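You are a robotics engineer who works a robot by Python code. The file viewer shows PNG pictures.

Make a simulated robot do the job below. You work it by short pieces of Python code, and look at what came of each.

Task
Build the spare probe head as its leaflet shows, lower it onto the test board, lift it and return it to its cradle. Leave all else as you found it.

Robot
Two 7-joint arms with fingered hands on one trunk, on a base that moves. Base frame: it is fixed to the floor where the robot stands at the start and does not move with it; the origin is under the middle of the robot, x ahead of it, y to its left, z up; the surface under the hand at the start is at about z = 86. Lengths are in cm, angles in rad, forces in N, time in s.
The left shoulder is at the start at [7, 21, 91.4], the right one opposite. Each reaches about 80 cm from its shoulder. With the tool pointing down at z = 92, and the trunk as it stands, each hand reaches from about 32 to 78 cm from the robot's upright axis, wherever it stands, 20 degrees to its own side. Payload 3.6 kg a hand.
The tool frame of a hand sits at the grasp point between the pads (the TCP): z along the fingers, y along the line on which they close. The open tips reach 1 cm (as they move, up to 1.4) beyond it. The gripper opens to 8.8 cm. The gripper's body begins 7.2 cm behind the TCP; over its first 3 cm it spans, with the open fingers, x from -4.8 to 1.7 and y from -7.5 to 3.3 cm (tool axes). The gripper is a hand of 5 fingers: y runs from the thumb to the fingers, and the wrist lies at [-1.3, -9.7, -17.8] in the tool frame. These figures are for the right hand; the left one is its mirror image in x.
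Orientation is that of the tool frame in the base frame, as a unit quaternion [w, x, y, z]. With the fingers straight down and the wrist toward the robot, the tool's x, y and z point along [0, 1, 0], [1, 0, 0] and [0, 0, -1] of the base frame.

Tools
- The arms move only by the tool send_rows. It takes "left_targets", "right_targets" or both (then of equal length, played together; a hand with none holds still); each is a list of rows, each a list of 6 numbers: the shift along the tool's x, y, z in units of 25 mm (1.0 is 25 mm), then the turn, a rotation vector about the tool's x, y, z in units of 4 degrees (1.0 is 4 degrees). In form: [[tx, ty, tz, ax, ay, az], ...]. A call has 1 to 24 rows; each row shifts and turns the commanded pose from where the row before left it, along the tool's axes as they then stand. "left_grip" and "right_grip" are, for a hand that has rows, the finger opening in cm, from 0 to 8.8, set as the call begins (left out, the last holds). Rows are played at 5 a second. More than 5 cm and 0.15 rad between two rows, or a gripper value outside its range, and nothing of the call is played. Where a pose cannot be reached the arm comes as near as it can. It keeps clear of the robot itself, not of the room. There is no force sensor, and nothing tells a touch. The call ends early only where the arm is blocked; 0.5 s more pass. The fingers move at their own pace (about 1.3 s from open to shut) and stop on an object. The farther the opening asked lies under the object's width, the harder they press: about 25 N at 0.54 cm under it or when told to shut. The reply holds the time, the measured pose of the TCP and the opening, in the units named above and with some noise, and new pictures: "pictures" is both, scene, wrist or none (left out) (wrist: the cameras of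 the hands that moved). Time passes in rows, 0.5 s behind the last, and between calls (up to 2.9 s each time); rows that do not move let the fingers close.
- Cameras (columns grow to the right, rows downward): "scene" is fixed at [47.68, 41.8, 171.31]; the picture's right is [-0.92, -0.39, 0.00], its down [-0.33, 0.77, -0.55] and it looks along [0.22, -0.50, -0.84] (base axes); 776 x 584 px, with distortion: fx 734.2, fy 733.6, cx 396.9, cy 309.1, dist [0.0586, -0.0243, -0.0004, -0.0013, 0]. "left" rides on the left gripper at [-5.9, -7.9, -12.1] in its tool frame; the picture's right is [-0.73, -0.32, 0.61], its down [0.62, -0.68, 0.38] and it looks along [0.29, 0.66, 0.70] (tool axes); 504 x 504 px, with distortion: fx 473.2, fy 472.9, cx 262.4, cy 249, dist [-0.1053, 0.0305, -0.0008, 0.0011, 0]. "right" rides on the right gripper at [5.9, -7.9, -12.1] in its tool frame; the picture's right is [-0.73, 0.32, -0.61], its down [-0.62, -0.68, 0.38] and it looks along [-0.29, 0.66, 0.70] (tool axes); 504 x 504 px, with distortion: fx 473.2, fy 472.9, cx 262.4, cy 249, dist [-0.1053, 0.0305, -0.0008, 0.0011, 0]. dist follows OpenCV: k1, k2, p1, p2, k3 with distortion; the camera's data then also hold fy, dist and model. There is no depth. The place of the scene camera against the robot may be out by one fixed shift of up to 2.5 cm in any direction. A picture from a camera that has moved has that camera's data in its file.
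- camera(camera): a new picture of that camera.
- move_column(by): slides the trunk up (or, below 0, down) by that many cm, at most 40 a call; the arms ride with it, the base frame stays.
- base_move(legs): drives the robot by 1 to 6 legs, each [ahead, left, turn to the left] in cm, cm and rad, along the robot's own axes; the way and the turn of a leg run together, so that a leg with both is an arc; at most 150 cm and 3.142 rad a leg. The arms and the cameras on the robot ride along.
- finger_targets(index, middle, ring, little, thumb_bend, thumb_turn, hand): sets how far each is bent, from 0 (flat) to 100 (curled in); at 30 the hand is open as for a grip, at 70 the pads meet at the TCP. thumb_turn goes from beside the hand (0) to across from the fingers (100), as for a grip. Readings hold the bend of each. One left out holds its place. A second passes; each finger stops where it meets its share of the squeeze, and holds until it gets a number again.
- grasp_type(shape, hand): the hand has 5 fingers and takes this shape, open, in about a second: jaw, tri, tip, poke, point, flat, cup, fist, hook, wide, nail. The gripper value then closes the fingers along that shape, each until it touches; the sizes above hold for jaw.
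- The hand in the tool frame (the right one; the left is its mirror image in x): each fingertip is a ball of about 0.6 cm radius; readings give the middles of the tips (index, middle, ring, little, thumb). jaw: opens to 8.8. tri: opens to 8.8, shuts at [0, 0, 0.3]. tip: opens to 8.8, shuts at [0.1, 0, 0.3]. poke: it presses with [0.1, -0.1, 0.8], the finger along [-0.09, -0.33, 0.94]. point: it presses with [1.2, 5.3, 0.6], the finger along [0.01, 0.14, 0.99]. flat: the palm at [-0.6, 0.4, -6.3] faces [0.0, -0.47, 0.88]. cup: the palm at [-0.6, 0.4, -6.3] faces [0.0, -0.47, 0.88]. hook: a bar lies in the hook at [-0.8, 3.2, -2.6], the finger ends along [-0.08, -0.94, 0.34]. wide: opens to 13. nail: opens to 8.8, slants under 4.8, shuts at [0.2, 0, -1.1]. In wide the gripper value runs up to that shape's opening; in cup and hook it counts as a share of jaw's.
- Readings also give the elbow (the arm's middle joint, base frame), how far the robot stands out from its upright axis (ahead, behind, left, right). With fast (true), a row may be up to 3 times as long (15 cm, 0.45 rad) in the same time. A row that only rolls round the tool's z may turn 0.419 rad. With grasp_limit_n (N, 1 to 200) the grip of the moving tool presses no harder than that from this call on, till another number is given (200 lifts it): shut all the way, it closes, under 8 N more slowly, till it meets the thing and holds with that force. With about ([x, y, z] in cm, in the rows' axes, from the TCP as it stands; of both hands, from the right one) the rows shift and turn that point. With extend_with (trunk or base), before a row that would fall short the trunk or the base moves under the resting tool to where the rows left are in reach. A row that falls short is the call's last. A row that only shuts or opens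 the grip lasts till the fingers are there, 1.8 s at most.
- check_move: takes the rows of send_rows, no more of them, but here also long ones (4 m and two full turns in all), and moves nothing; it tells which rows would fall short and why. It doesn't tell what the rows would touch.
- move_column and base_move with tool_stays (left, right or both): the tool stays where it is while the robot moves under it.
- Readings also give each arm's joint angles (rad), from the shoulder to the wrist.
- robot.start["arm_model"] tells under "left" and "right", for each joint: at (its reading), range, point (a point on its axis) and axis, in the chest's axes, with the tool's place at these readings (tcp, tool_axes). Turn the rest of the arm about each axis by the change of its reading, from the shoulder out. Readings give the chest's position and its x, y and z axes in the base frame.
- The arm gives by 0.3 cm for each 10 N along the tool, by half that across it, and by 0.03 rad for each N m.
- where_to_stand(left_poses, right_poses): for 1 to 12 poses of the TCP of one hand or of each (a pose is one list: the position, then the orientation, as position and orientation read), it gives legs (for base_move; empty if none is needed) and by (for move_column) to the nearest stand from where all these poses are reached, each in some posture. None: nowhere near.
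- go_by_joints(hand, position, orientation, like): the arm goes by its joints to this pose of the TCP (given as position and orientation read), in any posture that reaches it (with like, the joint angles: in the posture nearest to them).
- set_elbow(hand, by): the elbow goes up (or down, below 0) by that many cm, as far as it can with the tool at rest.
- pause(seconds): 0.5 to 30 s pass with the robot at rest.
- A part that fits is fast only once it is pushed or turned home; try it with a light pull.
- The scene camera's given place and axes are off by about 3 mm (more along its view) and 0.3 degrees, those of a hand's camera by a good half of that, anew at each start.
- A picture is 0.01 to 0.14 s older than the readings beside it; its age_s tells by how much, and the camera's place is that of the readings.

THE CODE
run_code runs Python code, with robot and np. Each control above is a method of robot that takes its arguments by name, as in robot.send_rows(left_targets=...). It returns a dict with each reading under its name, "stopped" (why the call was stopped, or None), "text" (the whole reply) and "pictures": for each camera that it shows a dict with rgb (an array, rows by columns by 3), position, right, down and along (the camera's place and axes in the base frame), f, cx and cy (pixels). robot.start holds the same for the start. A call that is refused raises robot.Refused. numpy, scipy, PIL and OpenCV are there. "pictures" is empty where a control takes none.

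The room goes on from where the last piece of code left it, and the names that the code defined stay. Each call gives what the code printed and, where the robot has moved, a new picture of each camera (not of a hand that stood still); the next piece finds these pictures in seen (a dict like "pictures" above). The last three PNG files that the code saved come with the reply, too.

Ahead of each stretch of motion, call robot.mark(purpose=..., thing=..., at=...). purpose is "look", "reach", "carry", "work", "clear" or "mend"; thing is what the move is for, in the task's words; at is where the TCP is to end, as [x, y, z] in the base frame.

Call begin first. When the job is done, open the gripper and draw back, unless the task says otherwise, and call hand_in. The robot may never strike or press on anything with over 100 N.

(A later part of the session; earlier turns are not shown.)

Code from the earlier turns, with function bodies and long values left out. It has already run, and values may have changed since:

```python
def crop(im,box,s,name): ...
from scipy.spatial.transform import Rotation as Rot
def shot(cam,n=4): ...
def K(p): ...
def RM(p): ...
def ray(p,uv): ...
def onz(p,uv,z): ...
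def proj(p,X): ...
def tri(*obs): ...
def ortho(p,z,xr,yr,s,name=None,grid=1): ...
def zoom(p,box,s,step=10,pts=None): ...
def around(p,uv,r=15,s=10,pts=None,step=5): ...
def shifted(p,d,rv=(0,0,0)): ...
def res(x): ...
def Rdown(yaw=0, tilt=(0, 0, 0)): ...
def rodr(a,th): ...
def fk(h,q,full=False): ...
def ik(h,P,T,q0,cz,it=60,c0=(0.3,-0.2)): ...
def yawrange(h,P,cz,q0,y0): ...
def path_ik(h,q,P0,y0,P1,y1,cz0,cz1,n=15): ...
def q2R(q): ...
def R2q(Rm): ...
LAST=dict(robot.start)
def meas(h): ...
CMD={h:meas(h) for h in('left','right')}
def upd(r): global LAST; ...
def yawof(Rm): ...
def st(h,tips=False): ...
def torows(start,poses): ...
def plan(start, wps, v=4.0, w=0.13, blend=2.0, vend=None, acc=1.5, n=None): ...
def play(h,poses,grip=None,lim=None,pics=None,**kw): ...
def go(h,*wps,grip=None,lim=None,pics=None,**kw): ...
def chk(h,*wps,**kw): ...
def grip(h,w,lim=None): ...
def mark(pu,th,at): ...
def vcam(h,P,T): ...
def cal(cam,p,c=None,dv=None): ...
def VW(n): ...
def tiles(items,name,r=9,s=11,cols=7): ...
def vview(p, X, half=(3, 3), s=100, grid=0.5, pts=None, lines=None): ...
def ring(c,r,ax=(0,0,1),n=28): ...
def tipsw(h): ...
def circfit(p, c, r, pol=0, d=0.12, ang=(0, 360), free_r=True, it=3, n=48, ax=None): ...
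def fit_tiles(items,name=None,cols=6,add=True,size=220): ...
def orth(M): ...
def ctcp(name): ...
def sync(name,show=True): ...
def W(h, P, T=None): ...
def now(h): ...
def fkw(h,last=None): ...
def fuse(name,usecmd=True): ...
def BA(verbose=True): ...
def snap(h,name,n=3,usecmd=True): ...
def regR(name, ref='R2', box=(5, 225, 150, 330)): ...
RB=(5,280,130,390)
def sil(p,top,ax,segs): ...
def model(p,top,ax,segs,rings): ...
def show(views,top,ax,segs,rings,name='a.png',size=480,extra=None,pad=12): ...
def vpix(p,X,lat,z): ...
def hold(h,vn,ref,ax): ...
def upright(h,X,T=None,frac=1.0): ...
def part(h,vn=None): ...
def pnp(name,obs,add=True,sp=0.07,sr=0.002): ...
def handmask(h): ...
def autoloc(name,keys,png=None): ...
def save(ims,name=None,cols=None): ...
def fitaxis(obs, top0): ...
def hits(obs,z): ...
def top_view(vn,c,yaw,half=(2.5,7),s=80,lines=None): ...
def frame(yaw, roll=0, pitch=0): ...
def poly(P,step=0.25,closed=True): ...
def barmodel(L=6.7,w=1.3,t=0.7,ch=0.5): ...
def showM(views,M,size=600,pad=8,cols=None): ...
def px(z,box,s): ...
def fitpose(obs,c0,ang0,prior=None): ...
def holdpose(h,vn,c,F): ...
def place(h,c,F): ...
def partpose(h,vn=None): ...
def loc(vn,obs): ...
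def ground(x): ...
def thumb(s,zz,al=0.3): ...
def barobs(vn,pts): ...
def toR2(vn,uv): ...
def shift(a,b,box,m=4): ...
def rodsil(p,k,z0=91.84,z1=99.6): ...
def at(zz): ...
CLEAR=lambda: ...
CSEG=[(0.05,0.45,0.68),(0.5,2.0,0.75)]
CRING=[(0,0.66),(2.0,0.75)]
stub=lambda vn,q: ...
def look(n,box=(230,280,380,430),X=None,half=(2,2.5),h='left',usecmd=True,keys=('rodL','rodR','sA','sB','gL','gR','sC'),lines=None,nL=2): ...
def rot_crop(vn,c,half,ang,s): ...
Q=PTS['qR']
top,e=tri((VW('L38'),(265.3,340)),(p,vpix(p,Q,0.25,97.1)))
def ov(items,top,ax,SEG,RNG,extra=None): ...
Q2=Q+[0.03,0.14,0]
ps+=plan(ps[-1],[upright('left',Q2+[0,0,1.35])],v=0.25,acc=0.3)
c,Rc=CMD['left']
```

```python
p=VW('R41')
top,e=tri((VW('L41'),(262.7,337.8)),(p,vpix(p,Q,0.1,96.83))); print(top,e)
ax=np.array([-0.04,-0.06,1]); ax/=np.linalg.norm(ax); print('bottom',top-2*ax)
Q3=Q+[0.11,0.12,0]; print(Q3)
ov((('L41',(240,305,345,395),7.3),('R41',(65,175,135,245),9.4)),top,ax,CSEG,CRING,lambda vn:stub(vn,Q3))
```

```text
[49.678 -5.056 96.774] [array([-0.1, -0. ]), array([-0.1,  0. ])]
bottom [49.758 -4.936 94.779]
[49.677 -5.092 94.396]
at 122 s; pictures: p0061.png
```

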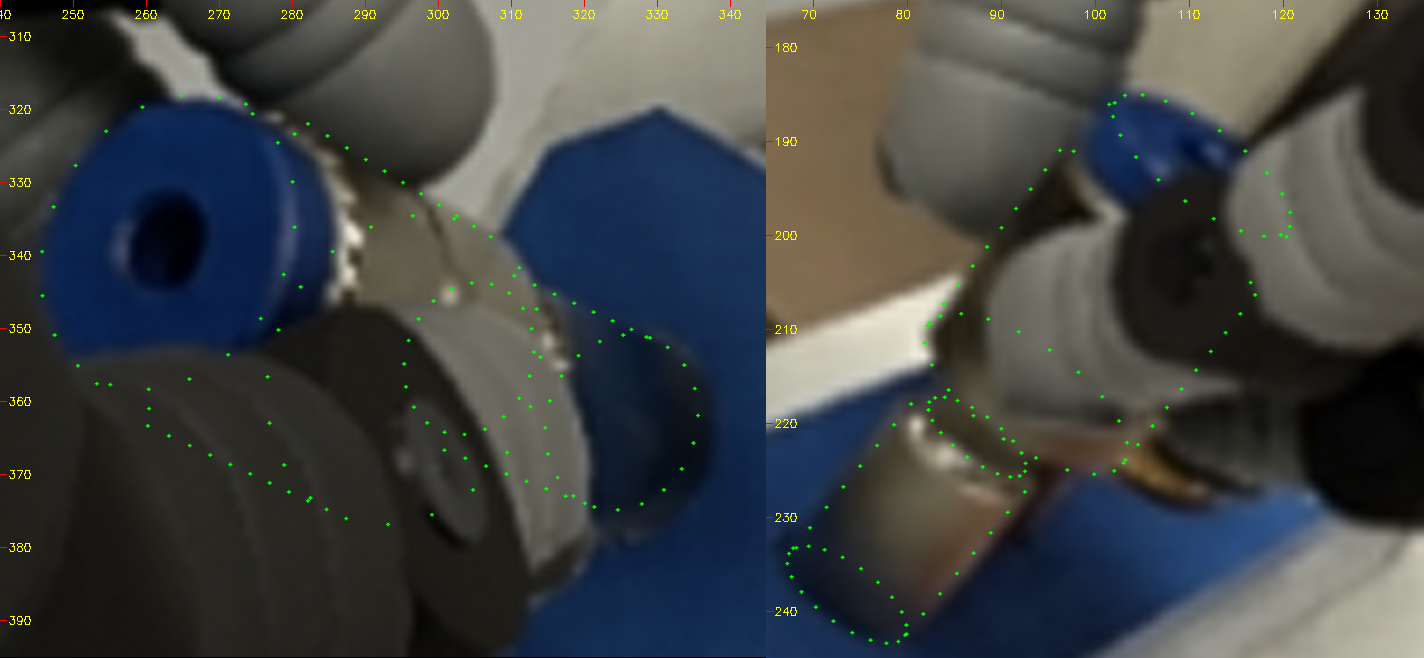

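```python
mark('carry','second blue fitting',[49.4,-5.3,95])
c,Rc=CMD['left']
go('left',c+[-0.04,-0.05,-0.25],c+[-0.04,-0.05,-0.9],v=0.2,acc=0.3,blend=0.05); st('left',1)
look(42,X=Q+[0,0,0.5],keys=('sB','tR'))
```

```text
left t 124.0 p [49.23 -5.38 95.15] yaw -42.0 err [-0.337 -0.131  0.007] rot [-0.    0.    0.01] w 0.99 q [2.019, 0.37, -1.901, 1.852, 1.435, -0.836, 0.881] cz 107.26
  tips [[-0.46, 0.76, 0.34], [0.85, 1.11, 0.46], [2.36, 0.49, 0.03], [3.5, 0.71, -1.0], [0.04, -1.01, 0.21]] bend [69.0, 66.0, 70.0, 70.0, 65.0, 100.0]
shift 0.85 -0.07 q 0.89
L42 dv [-0.04  0.04  0.01] [ 0.04 -0.04 -0.06] {'sB': 0.2, 'tR': 0.2}
L42 tcp [49.287 -5.261 95.194] yaw -42.0 off [-0.28  -0.012  0.051] [ 0.12  0.04 -0.03] reading-cam [-0.057 -0.119 -0.044]
at 124 s; pictures: scene, left, p0062.png
```

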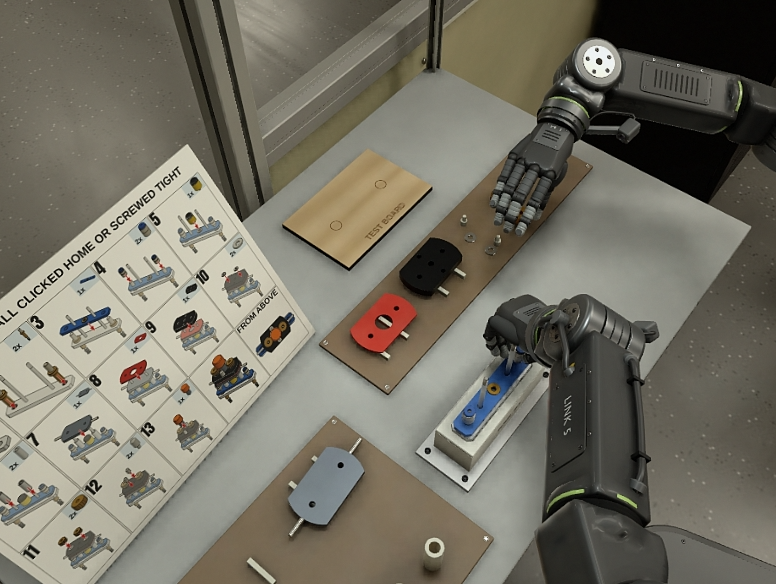

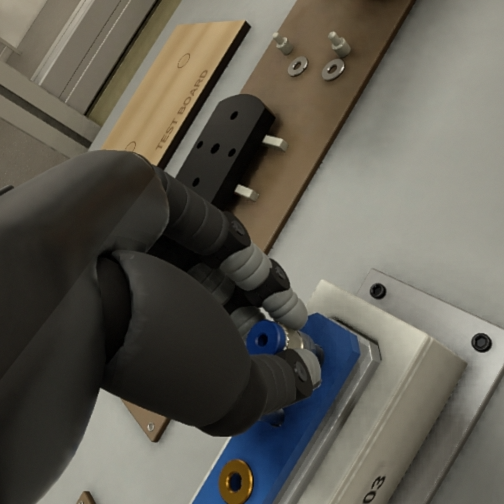

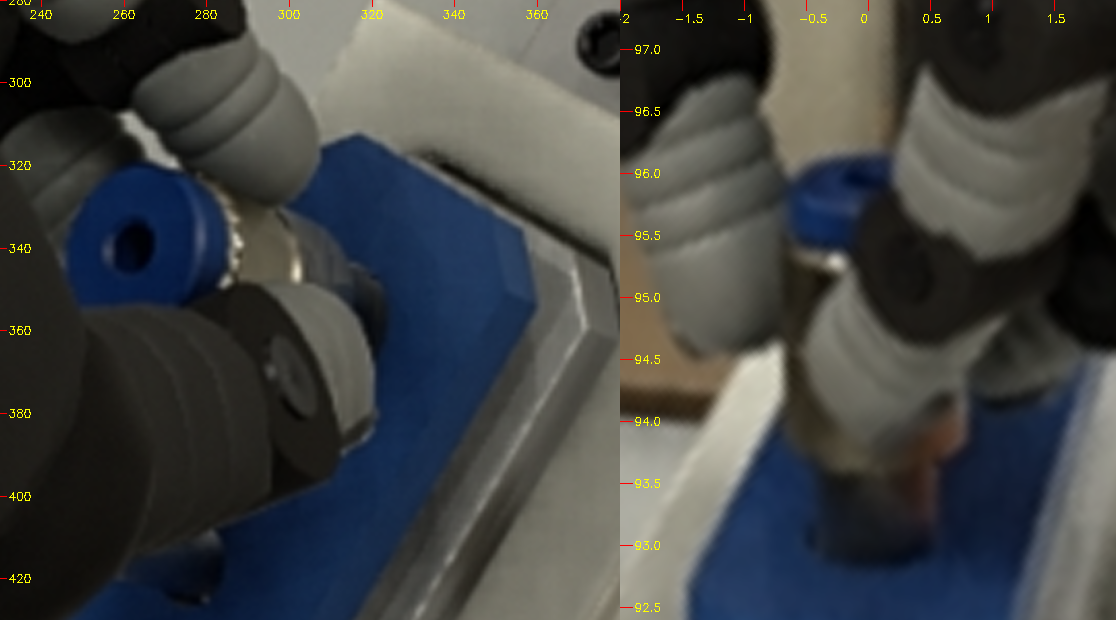

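```python
mark('work','second blue fitting',[49.3,-5.3,94.6])
grip('left',0.4,lim=22)
c,Rc=CMD['left']
go('left',c+[0.08,0,-1.25],v=0.2,acc=0.3); st('left',1)
snap('right','R43',2); regR('R43',box=RB)
c,Rc=CMD['left']
go('left',c+[0,0,1.1],v=0.3,acc=0.3); st('left',1)
snap('right','R44',2); regR('R44',box=RB)
save([vview(VW(n),Q+[0,0,-0.5],(2.5,2.8),110) for n in('R42','R43','R44')])
```

```text
left t 126.5 p [49.46 -5.4  94.2 ] yaw -42.0 err [-0.187 -0.151  0.307] rot [-0.16 -0.2   0.01] w 0.28 q [1.998, 0.367, -1.909, 1.85, 1.403, -0.824, 0.895] cz 107.35
  tips [[-0.55, 0.66, 0.36], [1.08, 0.71, 0.48], [2.3, 0.03, 0.01], [3.53, 0.3, -1.04], [-0.63, -0.54, 0.13]] bend [70.0, 68.0, 71.0, 71.0, 73.0, 99.0]
shift 1.0 0.38 q 0.88
left t 127.8 p [49.4  -5.35 95.03] yaw -41.9 err [-0.247 -0.101  0.037] rot [-0.06 -0.15  0.05] w 0.25 q [2.021, 0.368, -1.911, 1.852, 1.433, -0.824, 0.885] cz 107.52
  tips [[-0.48, 0.55, 0.3], [0.98, 0.76, 0.46], [2.3, 0.03, 0.01], [3.53, 0.3, -1.04], [-0.21, -0.84, 0.28]] bend [70.0, 67.0, 71.0, 71.0, 68.0, 100.0]
shift 0.38 0.19 q 0.88
at 128 s; pictures: scene, left, p0063.png
```

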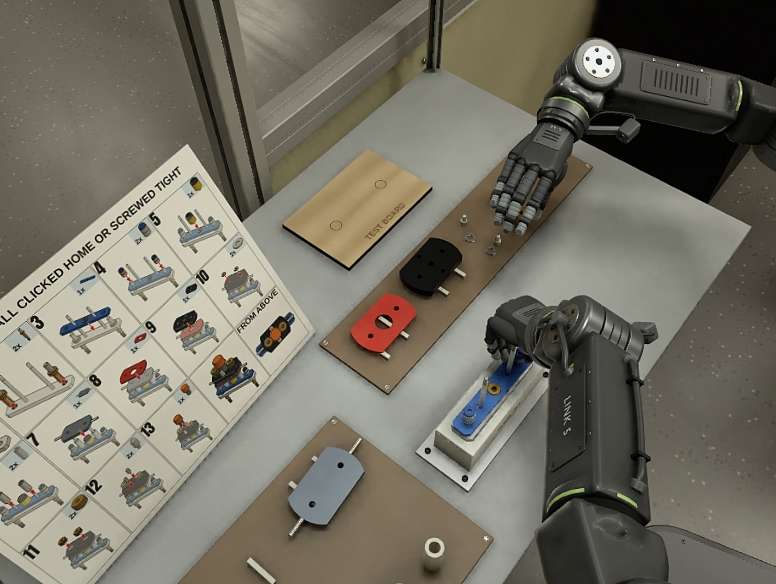

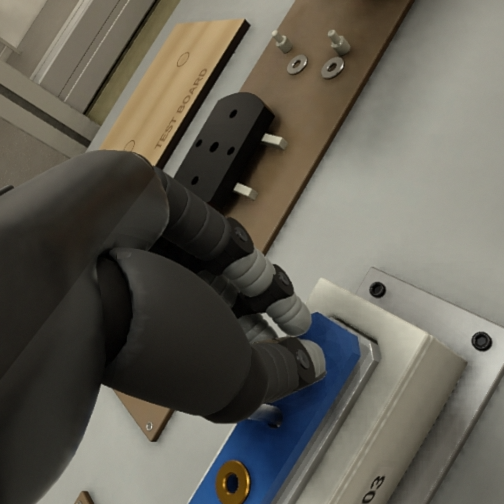

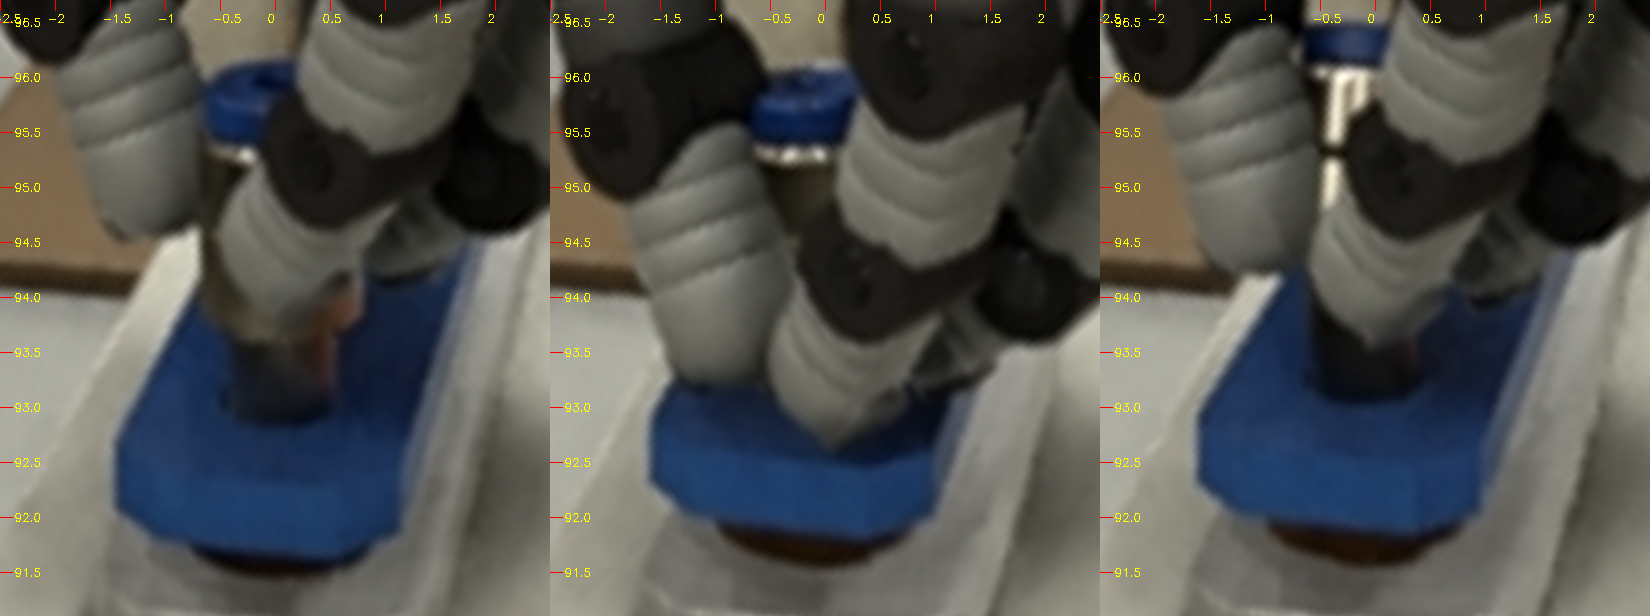

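```python
snap('left','L44',3); snap('scene','S15',4); snap('right','R45',4); regR('R45',box=RB); sync('L44')
def bright(im,g=0.65): return (255*(im/255.)**g).astype(np.uint8)
save([bright(zoom(VW('L44'),(220,280,360,440),4.2,20)),bright(vview(VW('R45'),Q+[0,0,0.5],(2.5,3),110)),bright(zoom(VW('S15'),(492,330,540,385),12,5))])
P,T=ctcp('L44'); print(P+np.array(LAST['left_fingertips'])@T.T)
```

```text
shift 0.38 0.19 q 0.88
L44 tcp [49.463 -5.243 95.016] yaw -42.0 off [-0.184  0.007  0.023] [ 0.02 -0.07  0.02] reading-cam [-0.063 -0.107  0.014]
[[49.551 -5.967 94.716]
 [50.684 -5.022 94.558]
 [51.024 -3.553 95.009]
 [52.046 -2.819 96.06 ]
 [48.699 -4.837 94.736]]
at 128 s; pictures: p0064.png
```

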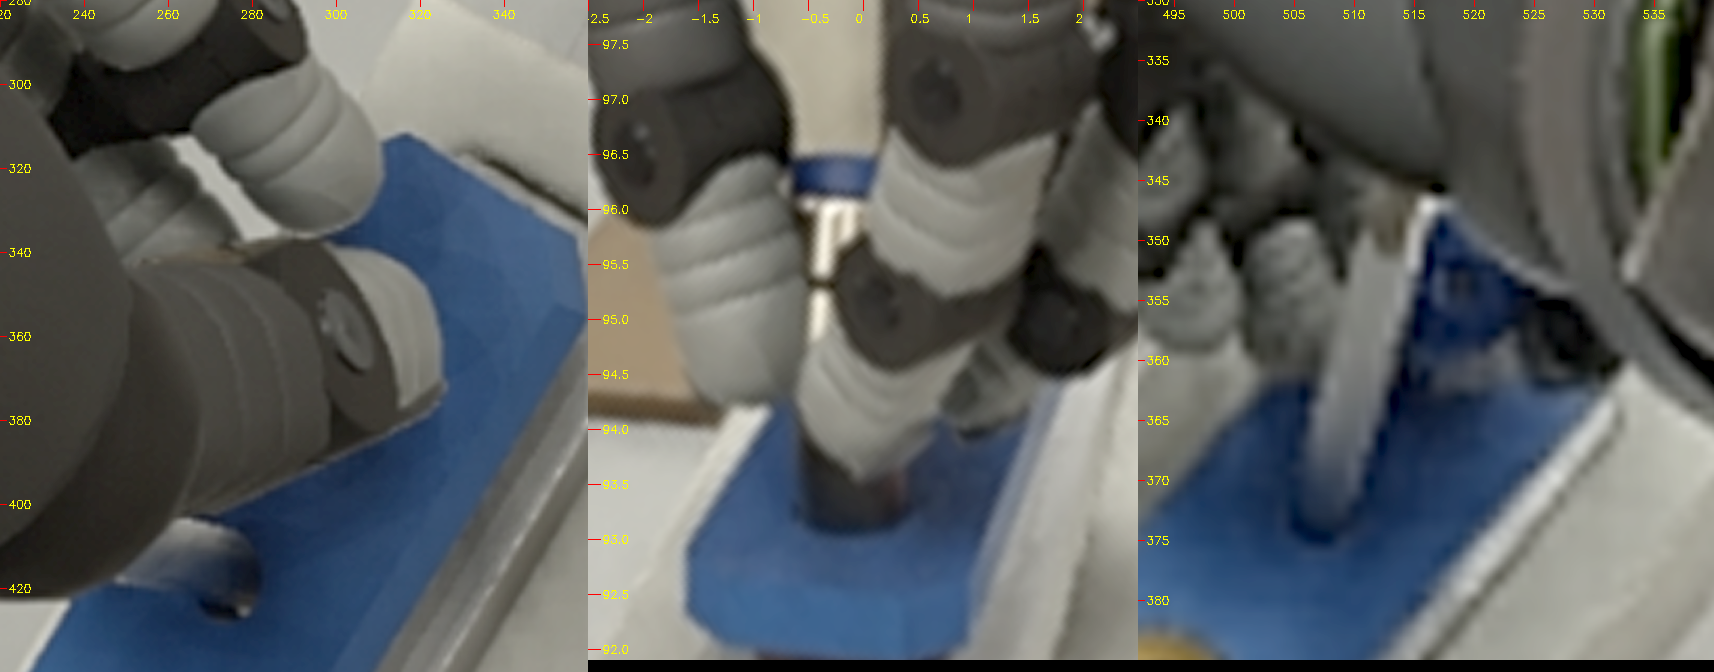

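```python
p=VW('R45')
top,e=tri((VW('S15'),(518.6,353.5)),(p,vpix(p,Q,-0.05,96.45))); print(top,e)
for ty in(0.25,0.45):
    ax=np.array([0.0,ty,1]); ax/=np.linalg.norm(ax); print(top-2*ax)
    ims=[]
    for vn,box,s in(('L44',(220,300,345,400),5),('R45',(65,175,135,245),8),('S15',(505,340,535,372),17)):
        im=zoom(dict(rgb=bright(VW(vn)['rgb'])),box,s,10,pts=proj(VW(vn),model(VW(vn),top,ax,CSEG,CRING+[(0.45,0.72),(1.2,0.75)]))); ims.append(im)
    save(ims)
```

```text
[49.593 -4.05  96.054] [array([-0.1, -0.1]), array([-0.2, -0.2])]
[49.593 -4.535 94.114]
[49.593 -4.87  94.23 ]
at 128 s; pictures: p0065.png, p0066.png
```

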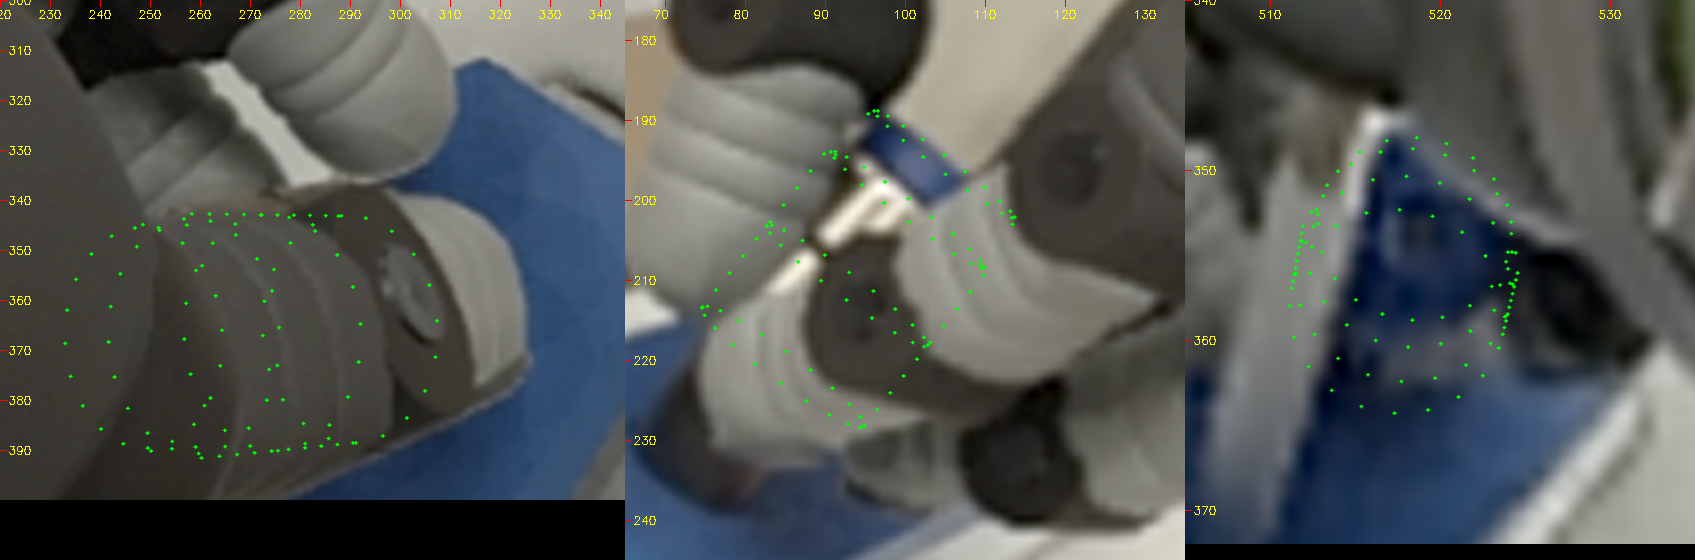

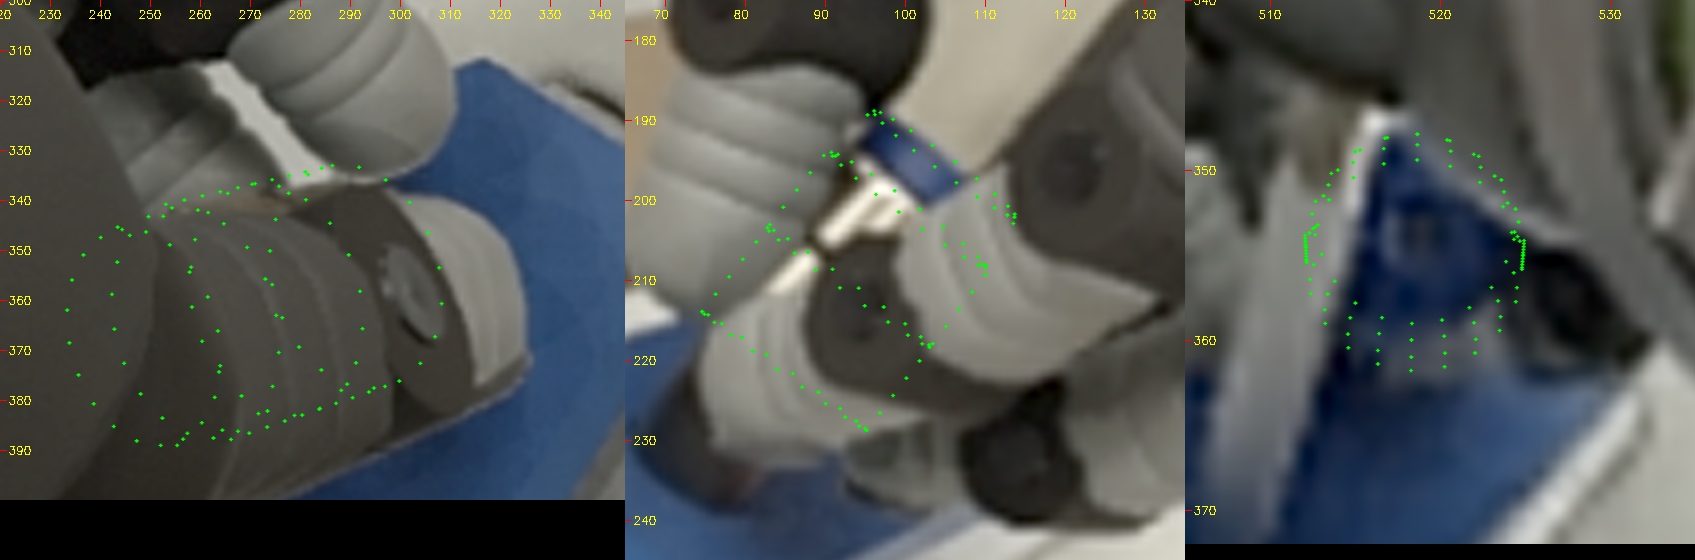

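```python
mark('mend','second blue fitting',[49.4,-5.3,94.4])
c,Rc=CMD['left']
go('left',c+[0,-0.12,-0.6],v=0.15,acc=0.2); st('left',1)
def look3(n,X,half=(2.5,3),lbox=(220,280,360,440),sbox=(492,330,540,385),g=0.7):
    snap('left',f'L{n}',2); snap('scene',f'S{n}',3); snap('right',f'R{n}',3); regR(f'R{n}',box=RB); sync(f'L{n}')
    save([bright(zoom(VW(f'L{n}'),lbox,620/(lbox[3]-lbox[1]),20),g),bright(vview(VW(f'R{n}'),X,half,310/half[1]),g),bright(zoom(VW(f'S{n}'),sbox,620/(sbox[3]-sbox[1]),5),g)])
look3(46,Q+[0,0,0.5])
```

```text
left t 129.2 p [49.38 -5.39 94.61] yaw -41.9 err [-0.267 -0.021  0.217] rot [ 0.09 -0.21  0.05] w 0.25 q [2.012, 0.361, -1.915, 1.85, 1.417, -0.822, 0.894] cz 107.52
  tips [[-0.48, 0.55, 0.3], [1.0, 0.89, 0.42], [2.3, 0.03, 0.01], [3.53, 0.3, -1.04], [-0.22, -0.97, 0.34]] bend [70.0, 67.0, 71.0, 71.0, 68.0, 100.0]
shift 0.96 -0.06 q 0.9
L46 tcp [49.428 -5.385 94.534] yaw -42.0 off [-0.219 -0.015  0.141] [ 0.09 -0.07  0.05] reading-cam [-0.048 -0.005  0.076]
at 129 s; pictures: scene, left, p0067.png
```

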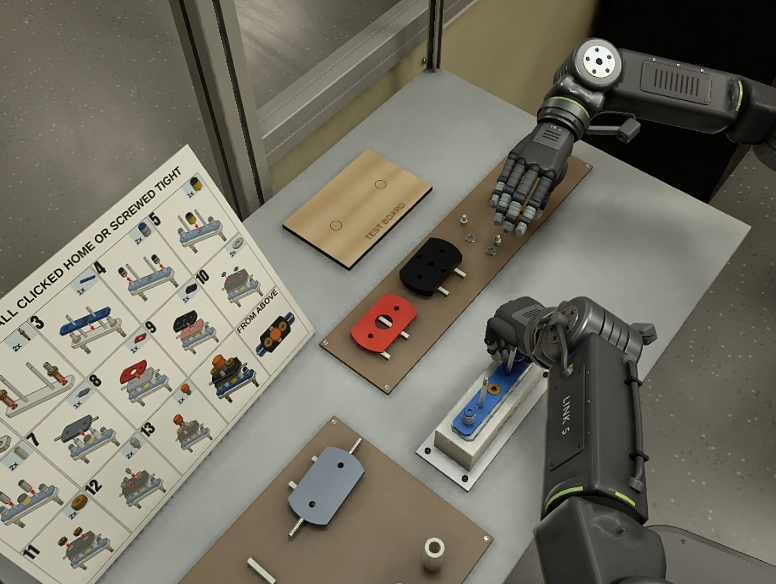

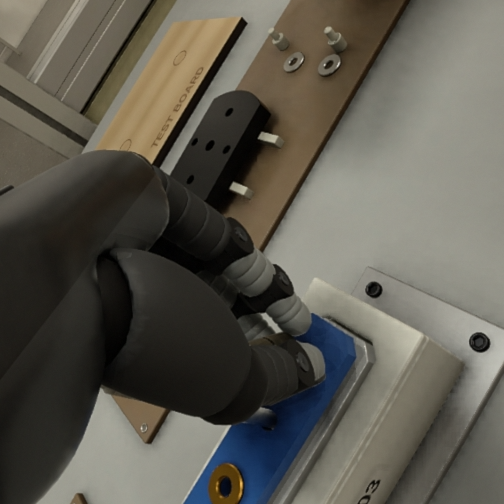

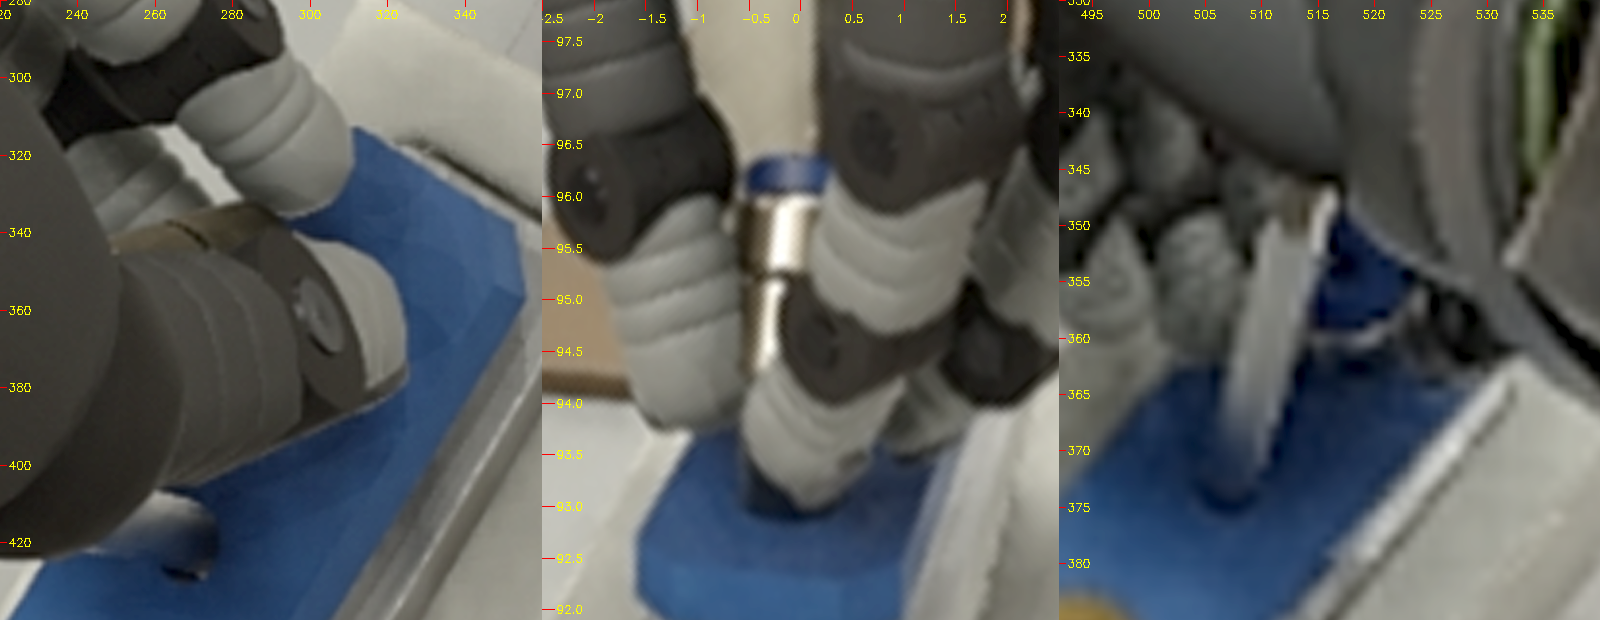

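```python
def rot_about(h,X,rv,n=8,shift=(0,0,0)):
    P,T=now(h); ps=[]
    for t in np.linspace(0,1,n+1)[1:]:
        u=t*t*(3-2*t) if n>2 else t; Rr=Rot.from_rotvec(np.radians(rv)*u).as_matrix(); ps.append(W(h,X+Rr@(P-X)+np.array(shift)*u,Rr@T))
    return ps
play('left',rot_about('left',np.array([49.65,-5.04,94.3]),[15,-2,0],7,shift=(0,0,0.12))); st('left',1)
look3(47,Q+[0,0,0.5])
```

```text
left t 130.9 p [49.27 -5.34 94.53] yaw -41.1 err [-0.371  0.077  0.122] rot [0.14 0.2  0.01] w 0.25 q [2.072, 0.202, -1.937, 1.756, 1.494, -1.026, 0.812] cz 107.52
  tips [[-0.48, 0.55, 0.3], [1.0, 0.89, 0.42], [2.3, 0.03, 0.01], [3.53, 0.3, -1.04], [-0.22, -0.97, 0.34]] bend [70.0, 67.0, 71.0, 71.0, 68.0, 100.0]
shift 0.75 0.01 q 0.86
L47 tcp [49.436 -5.327 94.47 ] yaw -41.0 off [-0.205  0.091  0.062] [0.16 0.1  0.04] reading-cam [-0.166 -0.013  0.06 ]
at 131 s; pictures: scene, left, p0068.png
```

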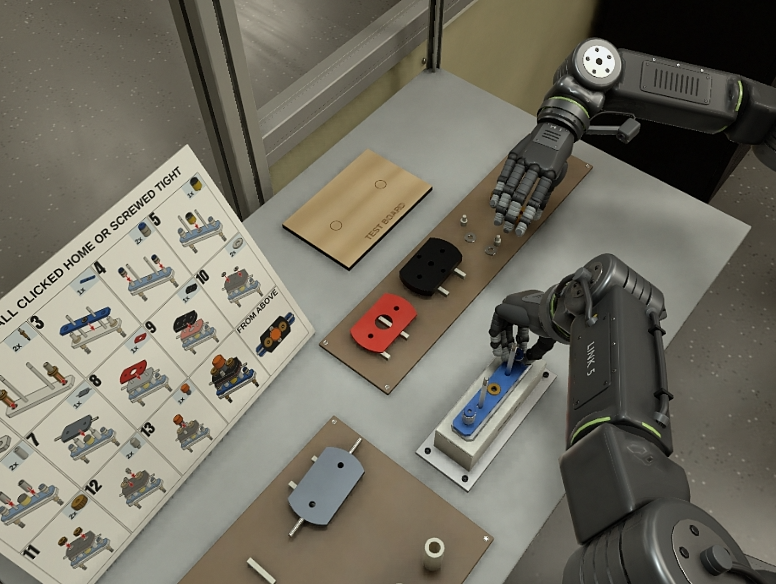

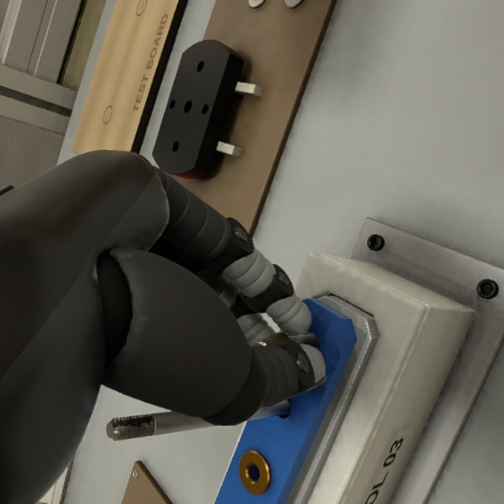

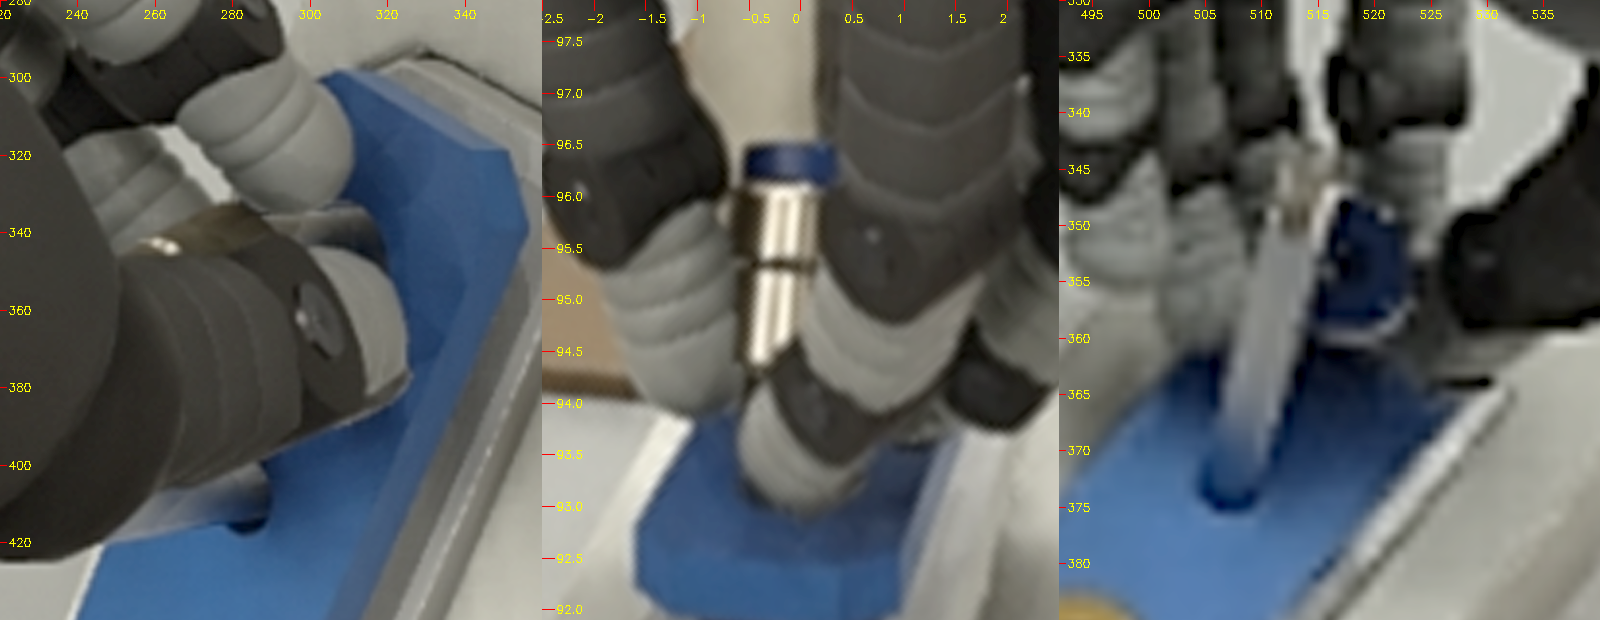

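```python
grip('left',1.6); st('left',1)
look3(48,Q+[0,0,0.5])
```

```text
left t 132.1 p [49.28 -5.33 94.52] yaw -41.0 err [-0.361  0.087  0.112] rot [ 0.25 -0.01  0.03] w 1.52 q [2.072, 0.202, -1.937, 1.756, 1.494, -1.026, 0.812] cz 107.52
  tips [[-0.47, 1.24, 0.34], [0.84, 1.41, 0.31], [2.32, 1.33, 0.03], [3.58, 1.54, -1.02], [-0.13, -1.48, 0.28]] bend [64.0, 63.0, 64.0, 64.0, 64.0, 100.0]
shift 0.9 -0.04 q 0.85
L48 tcp [49.444 -5.318 94.465] yaw -41.0 off [-0.197  0.099  0.057] [0.19 0.02 0.05] reading-cam [-0.164 -0.012  0.055]
at 132 s; pictures: scene, left, p0069.png
```

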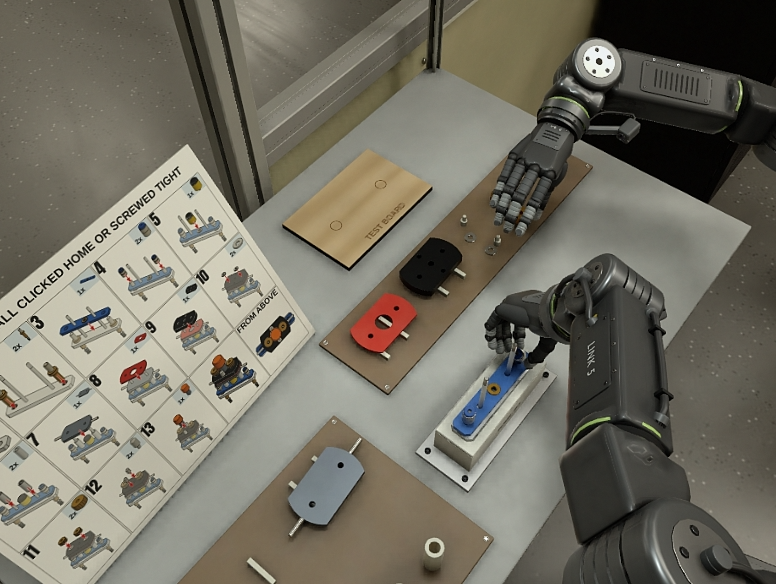

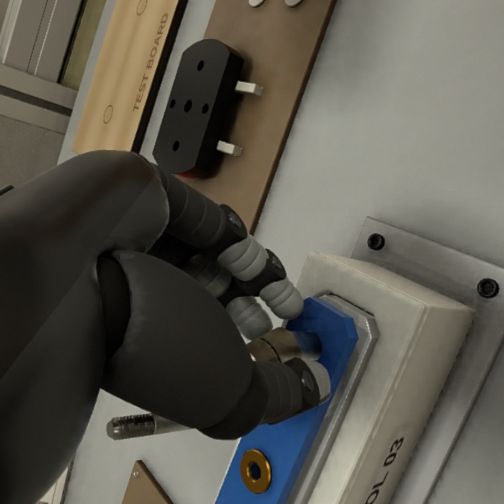

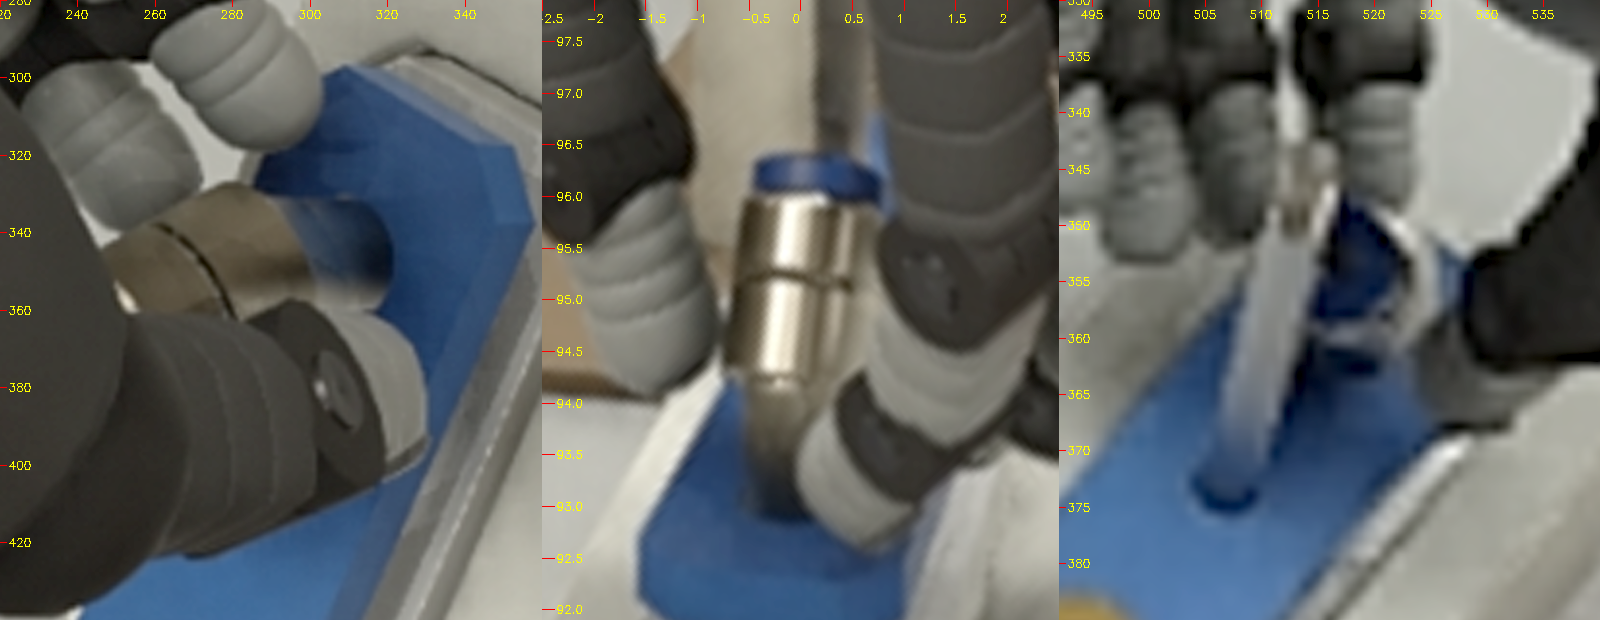

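```python
p=VW('R48'); autoloc('L48',['tR','tL','sB']); sync('L48')
top,ax=fitaxis([('S48',0,(517.2,353.3)),('R48',0,vpix(p,Q,0.19,96.27)),('R48',1.2,vpix(p,Q,0.05,95.17)),('L48',1.2,(264,358))],[49.7,-4,96])
print('bottom',top-2*ax)
ims=[]
for vn,box,s in(('L48',(220,300,345,400),5),('R48',(65,175,135,245),8),('S48',(505,340,535,372),17)):
    ims.append(zoom(dict(rgb=bright(VW(vn)['rgb'])),box,s,10,pts=proj(VW(vn),np.r_[model(VW(vn),top,ax,CSEG,CRING+[(1.2,0.75)]),stub(vn,Q+[-0.05,0.12,0])])))
save(ims)
```

```text
L48 dv [-0.01 -0.01 -0.01] [-0.01 -0.02 -0.01] {'tL': 0.0}
L48 tcp [49.435 -5.327 94.453] yaw -41.0 off [-0.206  0.091  0.045] [0.19 0.04 0.04] reading-cam [-0.155 -0.003  0.067]
top [49.837 -4.056 95.945] ax [0.117 0.515 0.849] res [-0.8 -0.2  0.5 -1.2  0.1  0.7  0.5 -0.1]
bottom [49.602 -5.087 94.247]
at 132 s; pictures: p0070.png
```

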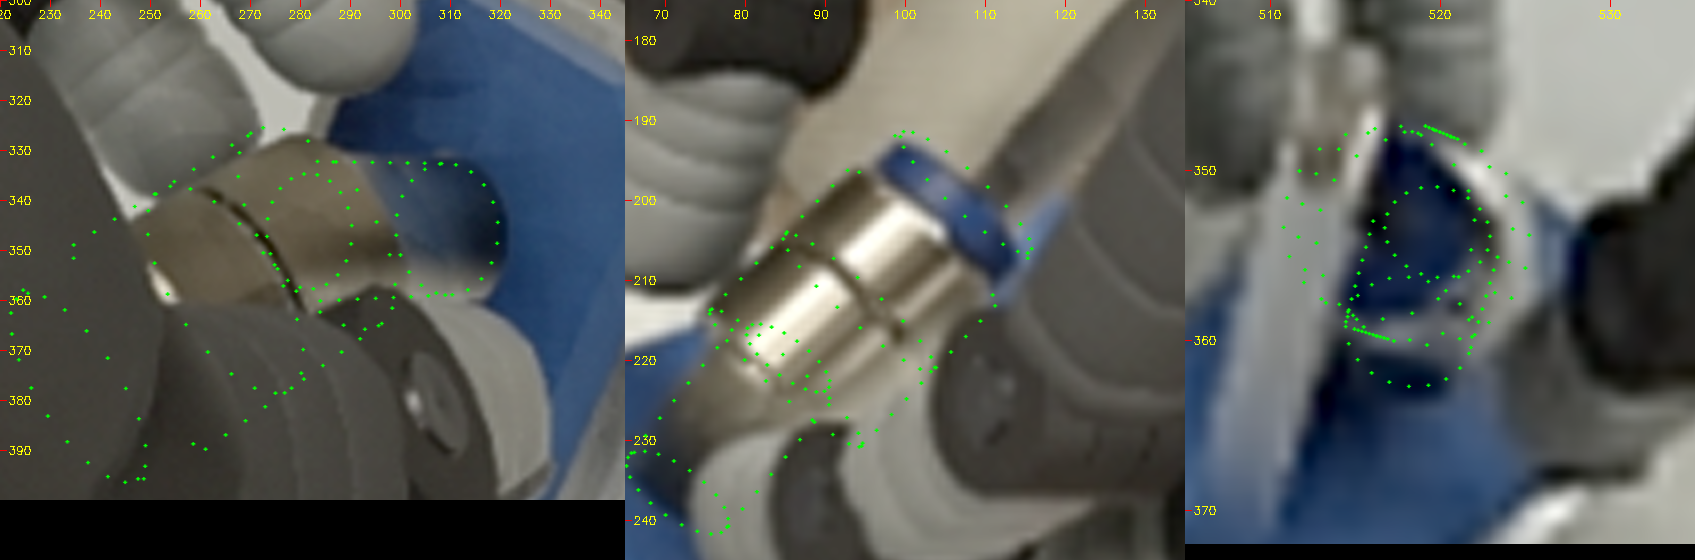

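```python
T5=Rdown(-60); GP=np.array([49.70,-4.5,95.25])
go('left',W('left',GP-T5@np.array([0.2,0,0.3]),T5),grip=2.3,v=0.4,w=0.06,acc=0.2); st('left',1)
look3(49,Q+[0,0,0.5])
P,T=ctcp('L49'); print(P+np.array(LAST['left_fingertips'])@T.T)
```

```text
left t 134.3 p [49.4  -4.69 95.71] yaw -60.1 err [-0.332  0.001  0.205] rot [ 0.06 -0.35 -0.05] w 2.39 q [1.929, 0.436, -1.815, 1.782, 1.667, -0.796, 0.328] cz 107.37
  tips [[-0.43, 1.73, 0.25], [0.86, 1.68, 0.29], [2.34, 1.78, 0.06], [3.58, 1.96, -0.99], [0.01, -1.81, 0.16]] bend [60.0, 60.0, 60.0, 60.0, 59.0, 100.0]
shift 0.79 0.06 q 0.87
L49 tcp [49.482 -4.666 95.595] yaw -60.1 off [-0.251  0.025  0.09 ] [ 0.13 -0.2  -0.04] reading-cam [-0.082 -0.024  0.115]
[[49.973 -6.38  95.349]
 [51.066 -5.694 95.313]
 [52.398 -5.042 95.547]
 [53.558 -4.578 96.602]
 [48.588 -3.093 95.429]]
at 134 s; pictures: scene, left, p0071.png
```

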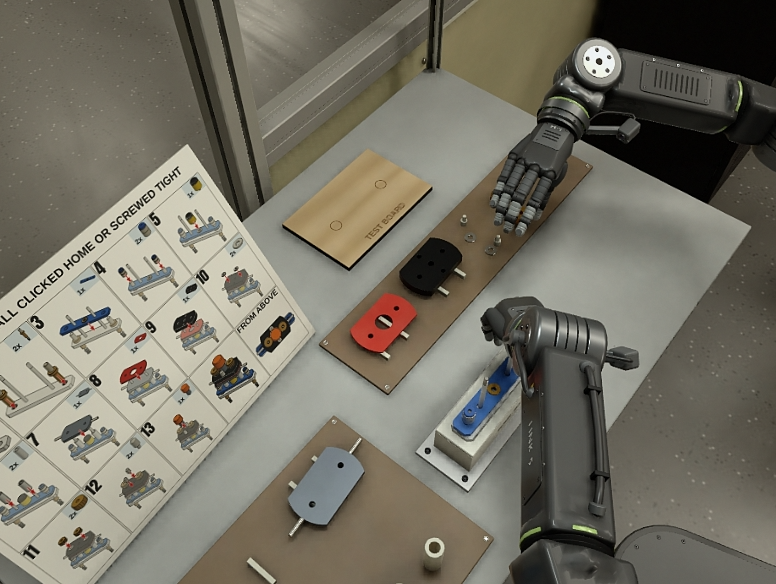

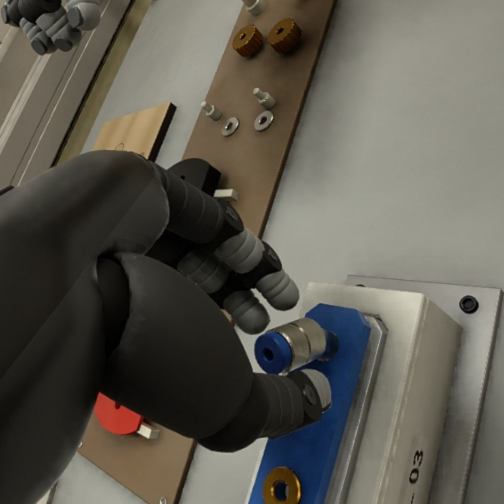

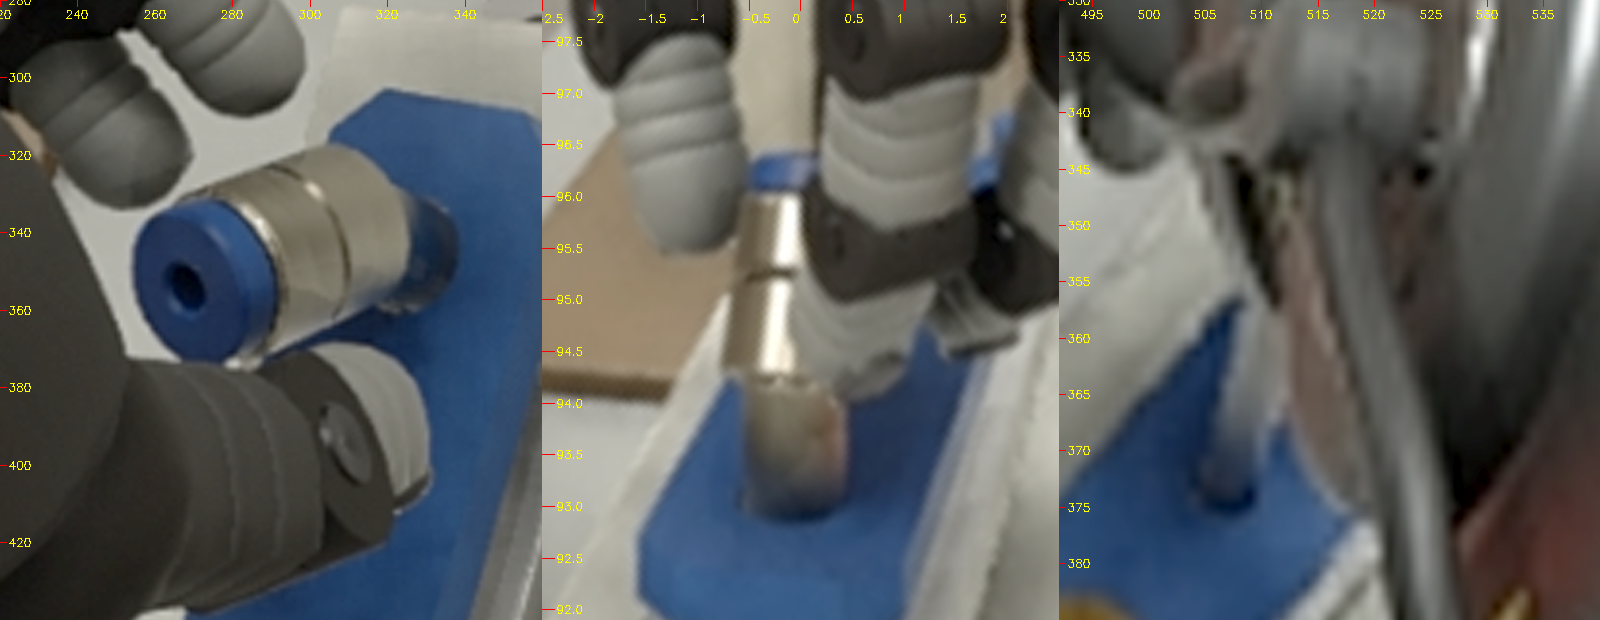

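```python
autoloc('L49',['tR','tL','sB']); sync('L49'); p=VW('R49')
top,ax=fitaxis([('L49',0,(267.7,352.8)),('R49',0,vpix(p,Q,0.19,96.27)),('R49',1.2,vpix(p,Q,0.05,95.17)),('L49',1.2,(294.5,342.3))],[49.7,-4,96]); print(top-2*ax)
P,T=ctcp('L49'); gp=top-0.75*ax; print('tool',T.T@(gp-P))
d=(T.T@(gp-P)); c,Rc=CMD['left']
go('left',c+T@np.array([d[0]-0.12,d[1],0])*[1,1,0],v=0.2,acc=0.3)
grip('left',1.05,lim=6); st('left',1)
look3(50,Q+[0,0,0.5])
```

```text
no landmarks
L49 tcp [49.482 -4.666 95.595] yaw -60.1 off [-0.251  0.025  0.09 ] [ 0.13 -0.2  -0.04] reading-cam [-0.082 -0.024  0.115]
top [49.833 -4.182 95.92 ] ax [0.219 0.477 0.851] res [-0.2 -0.  -0.1 -0.3 -2.1  0.2 -1.   0.1]
[49.394 -5.136 94.219]
tool [ 0.224 -0.018  0.313]
left t 136.0 p [49.69 -4.57 95.44] yaw -60.1 err [-0.123  0.054 -0.065] rot [ 0.06 -0.35 -0.05] w 1.41 q [1.927, 0.44, -1.815, 1.778, 1.669, -0.796, 0.321] cz 107.37
  tips [[-0.58, 1.26, 0.32], [0.94, 1.25, 0.32], [2.25, 0.8, -0.08], [3.61, 0.91, -1.01], [-0.01, -1.07, 0.23]] bend [65.0, 65.0, 69.0, 69.0, 64.0, 100.0]
shift 0.85 0.01 q 0.89
L50 tcp [49.696 -4.545 95.461] yaw -60.1 off [-0.118  0.078 -0.044] [ 0.1  -0.19 -0.04] reading-cam [-0.006 -0.025 -0.021]
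at 136 s; pictures: scene, left, p0072.png
```

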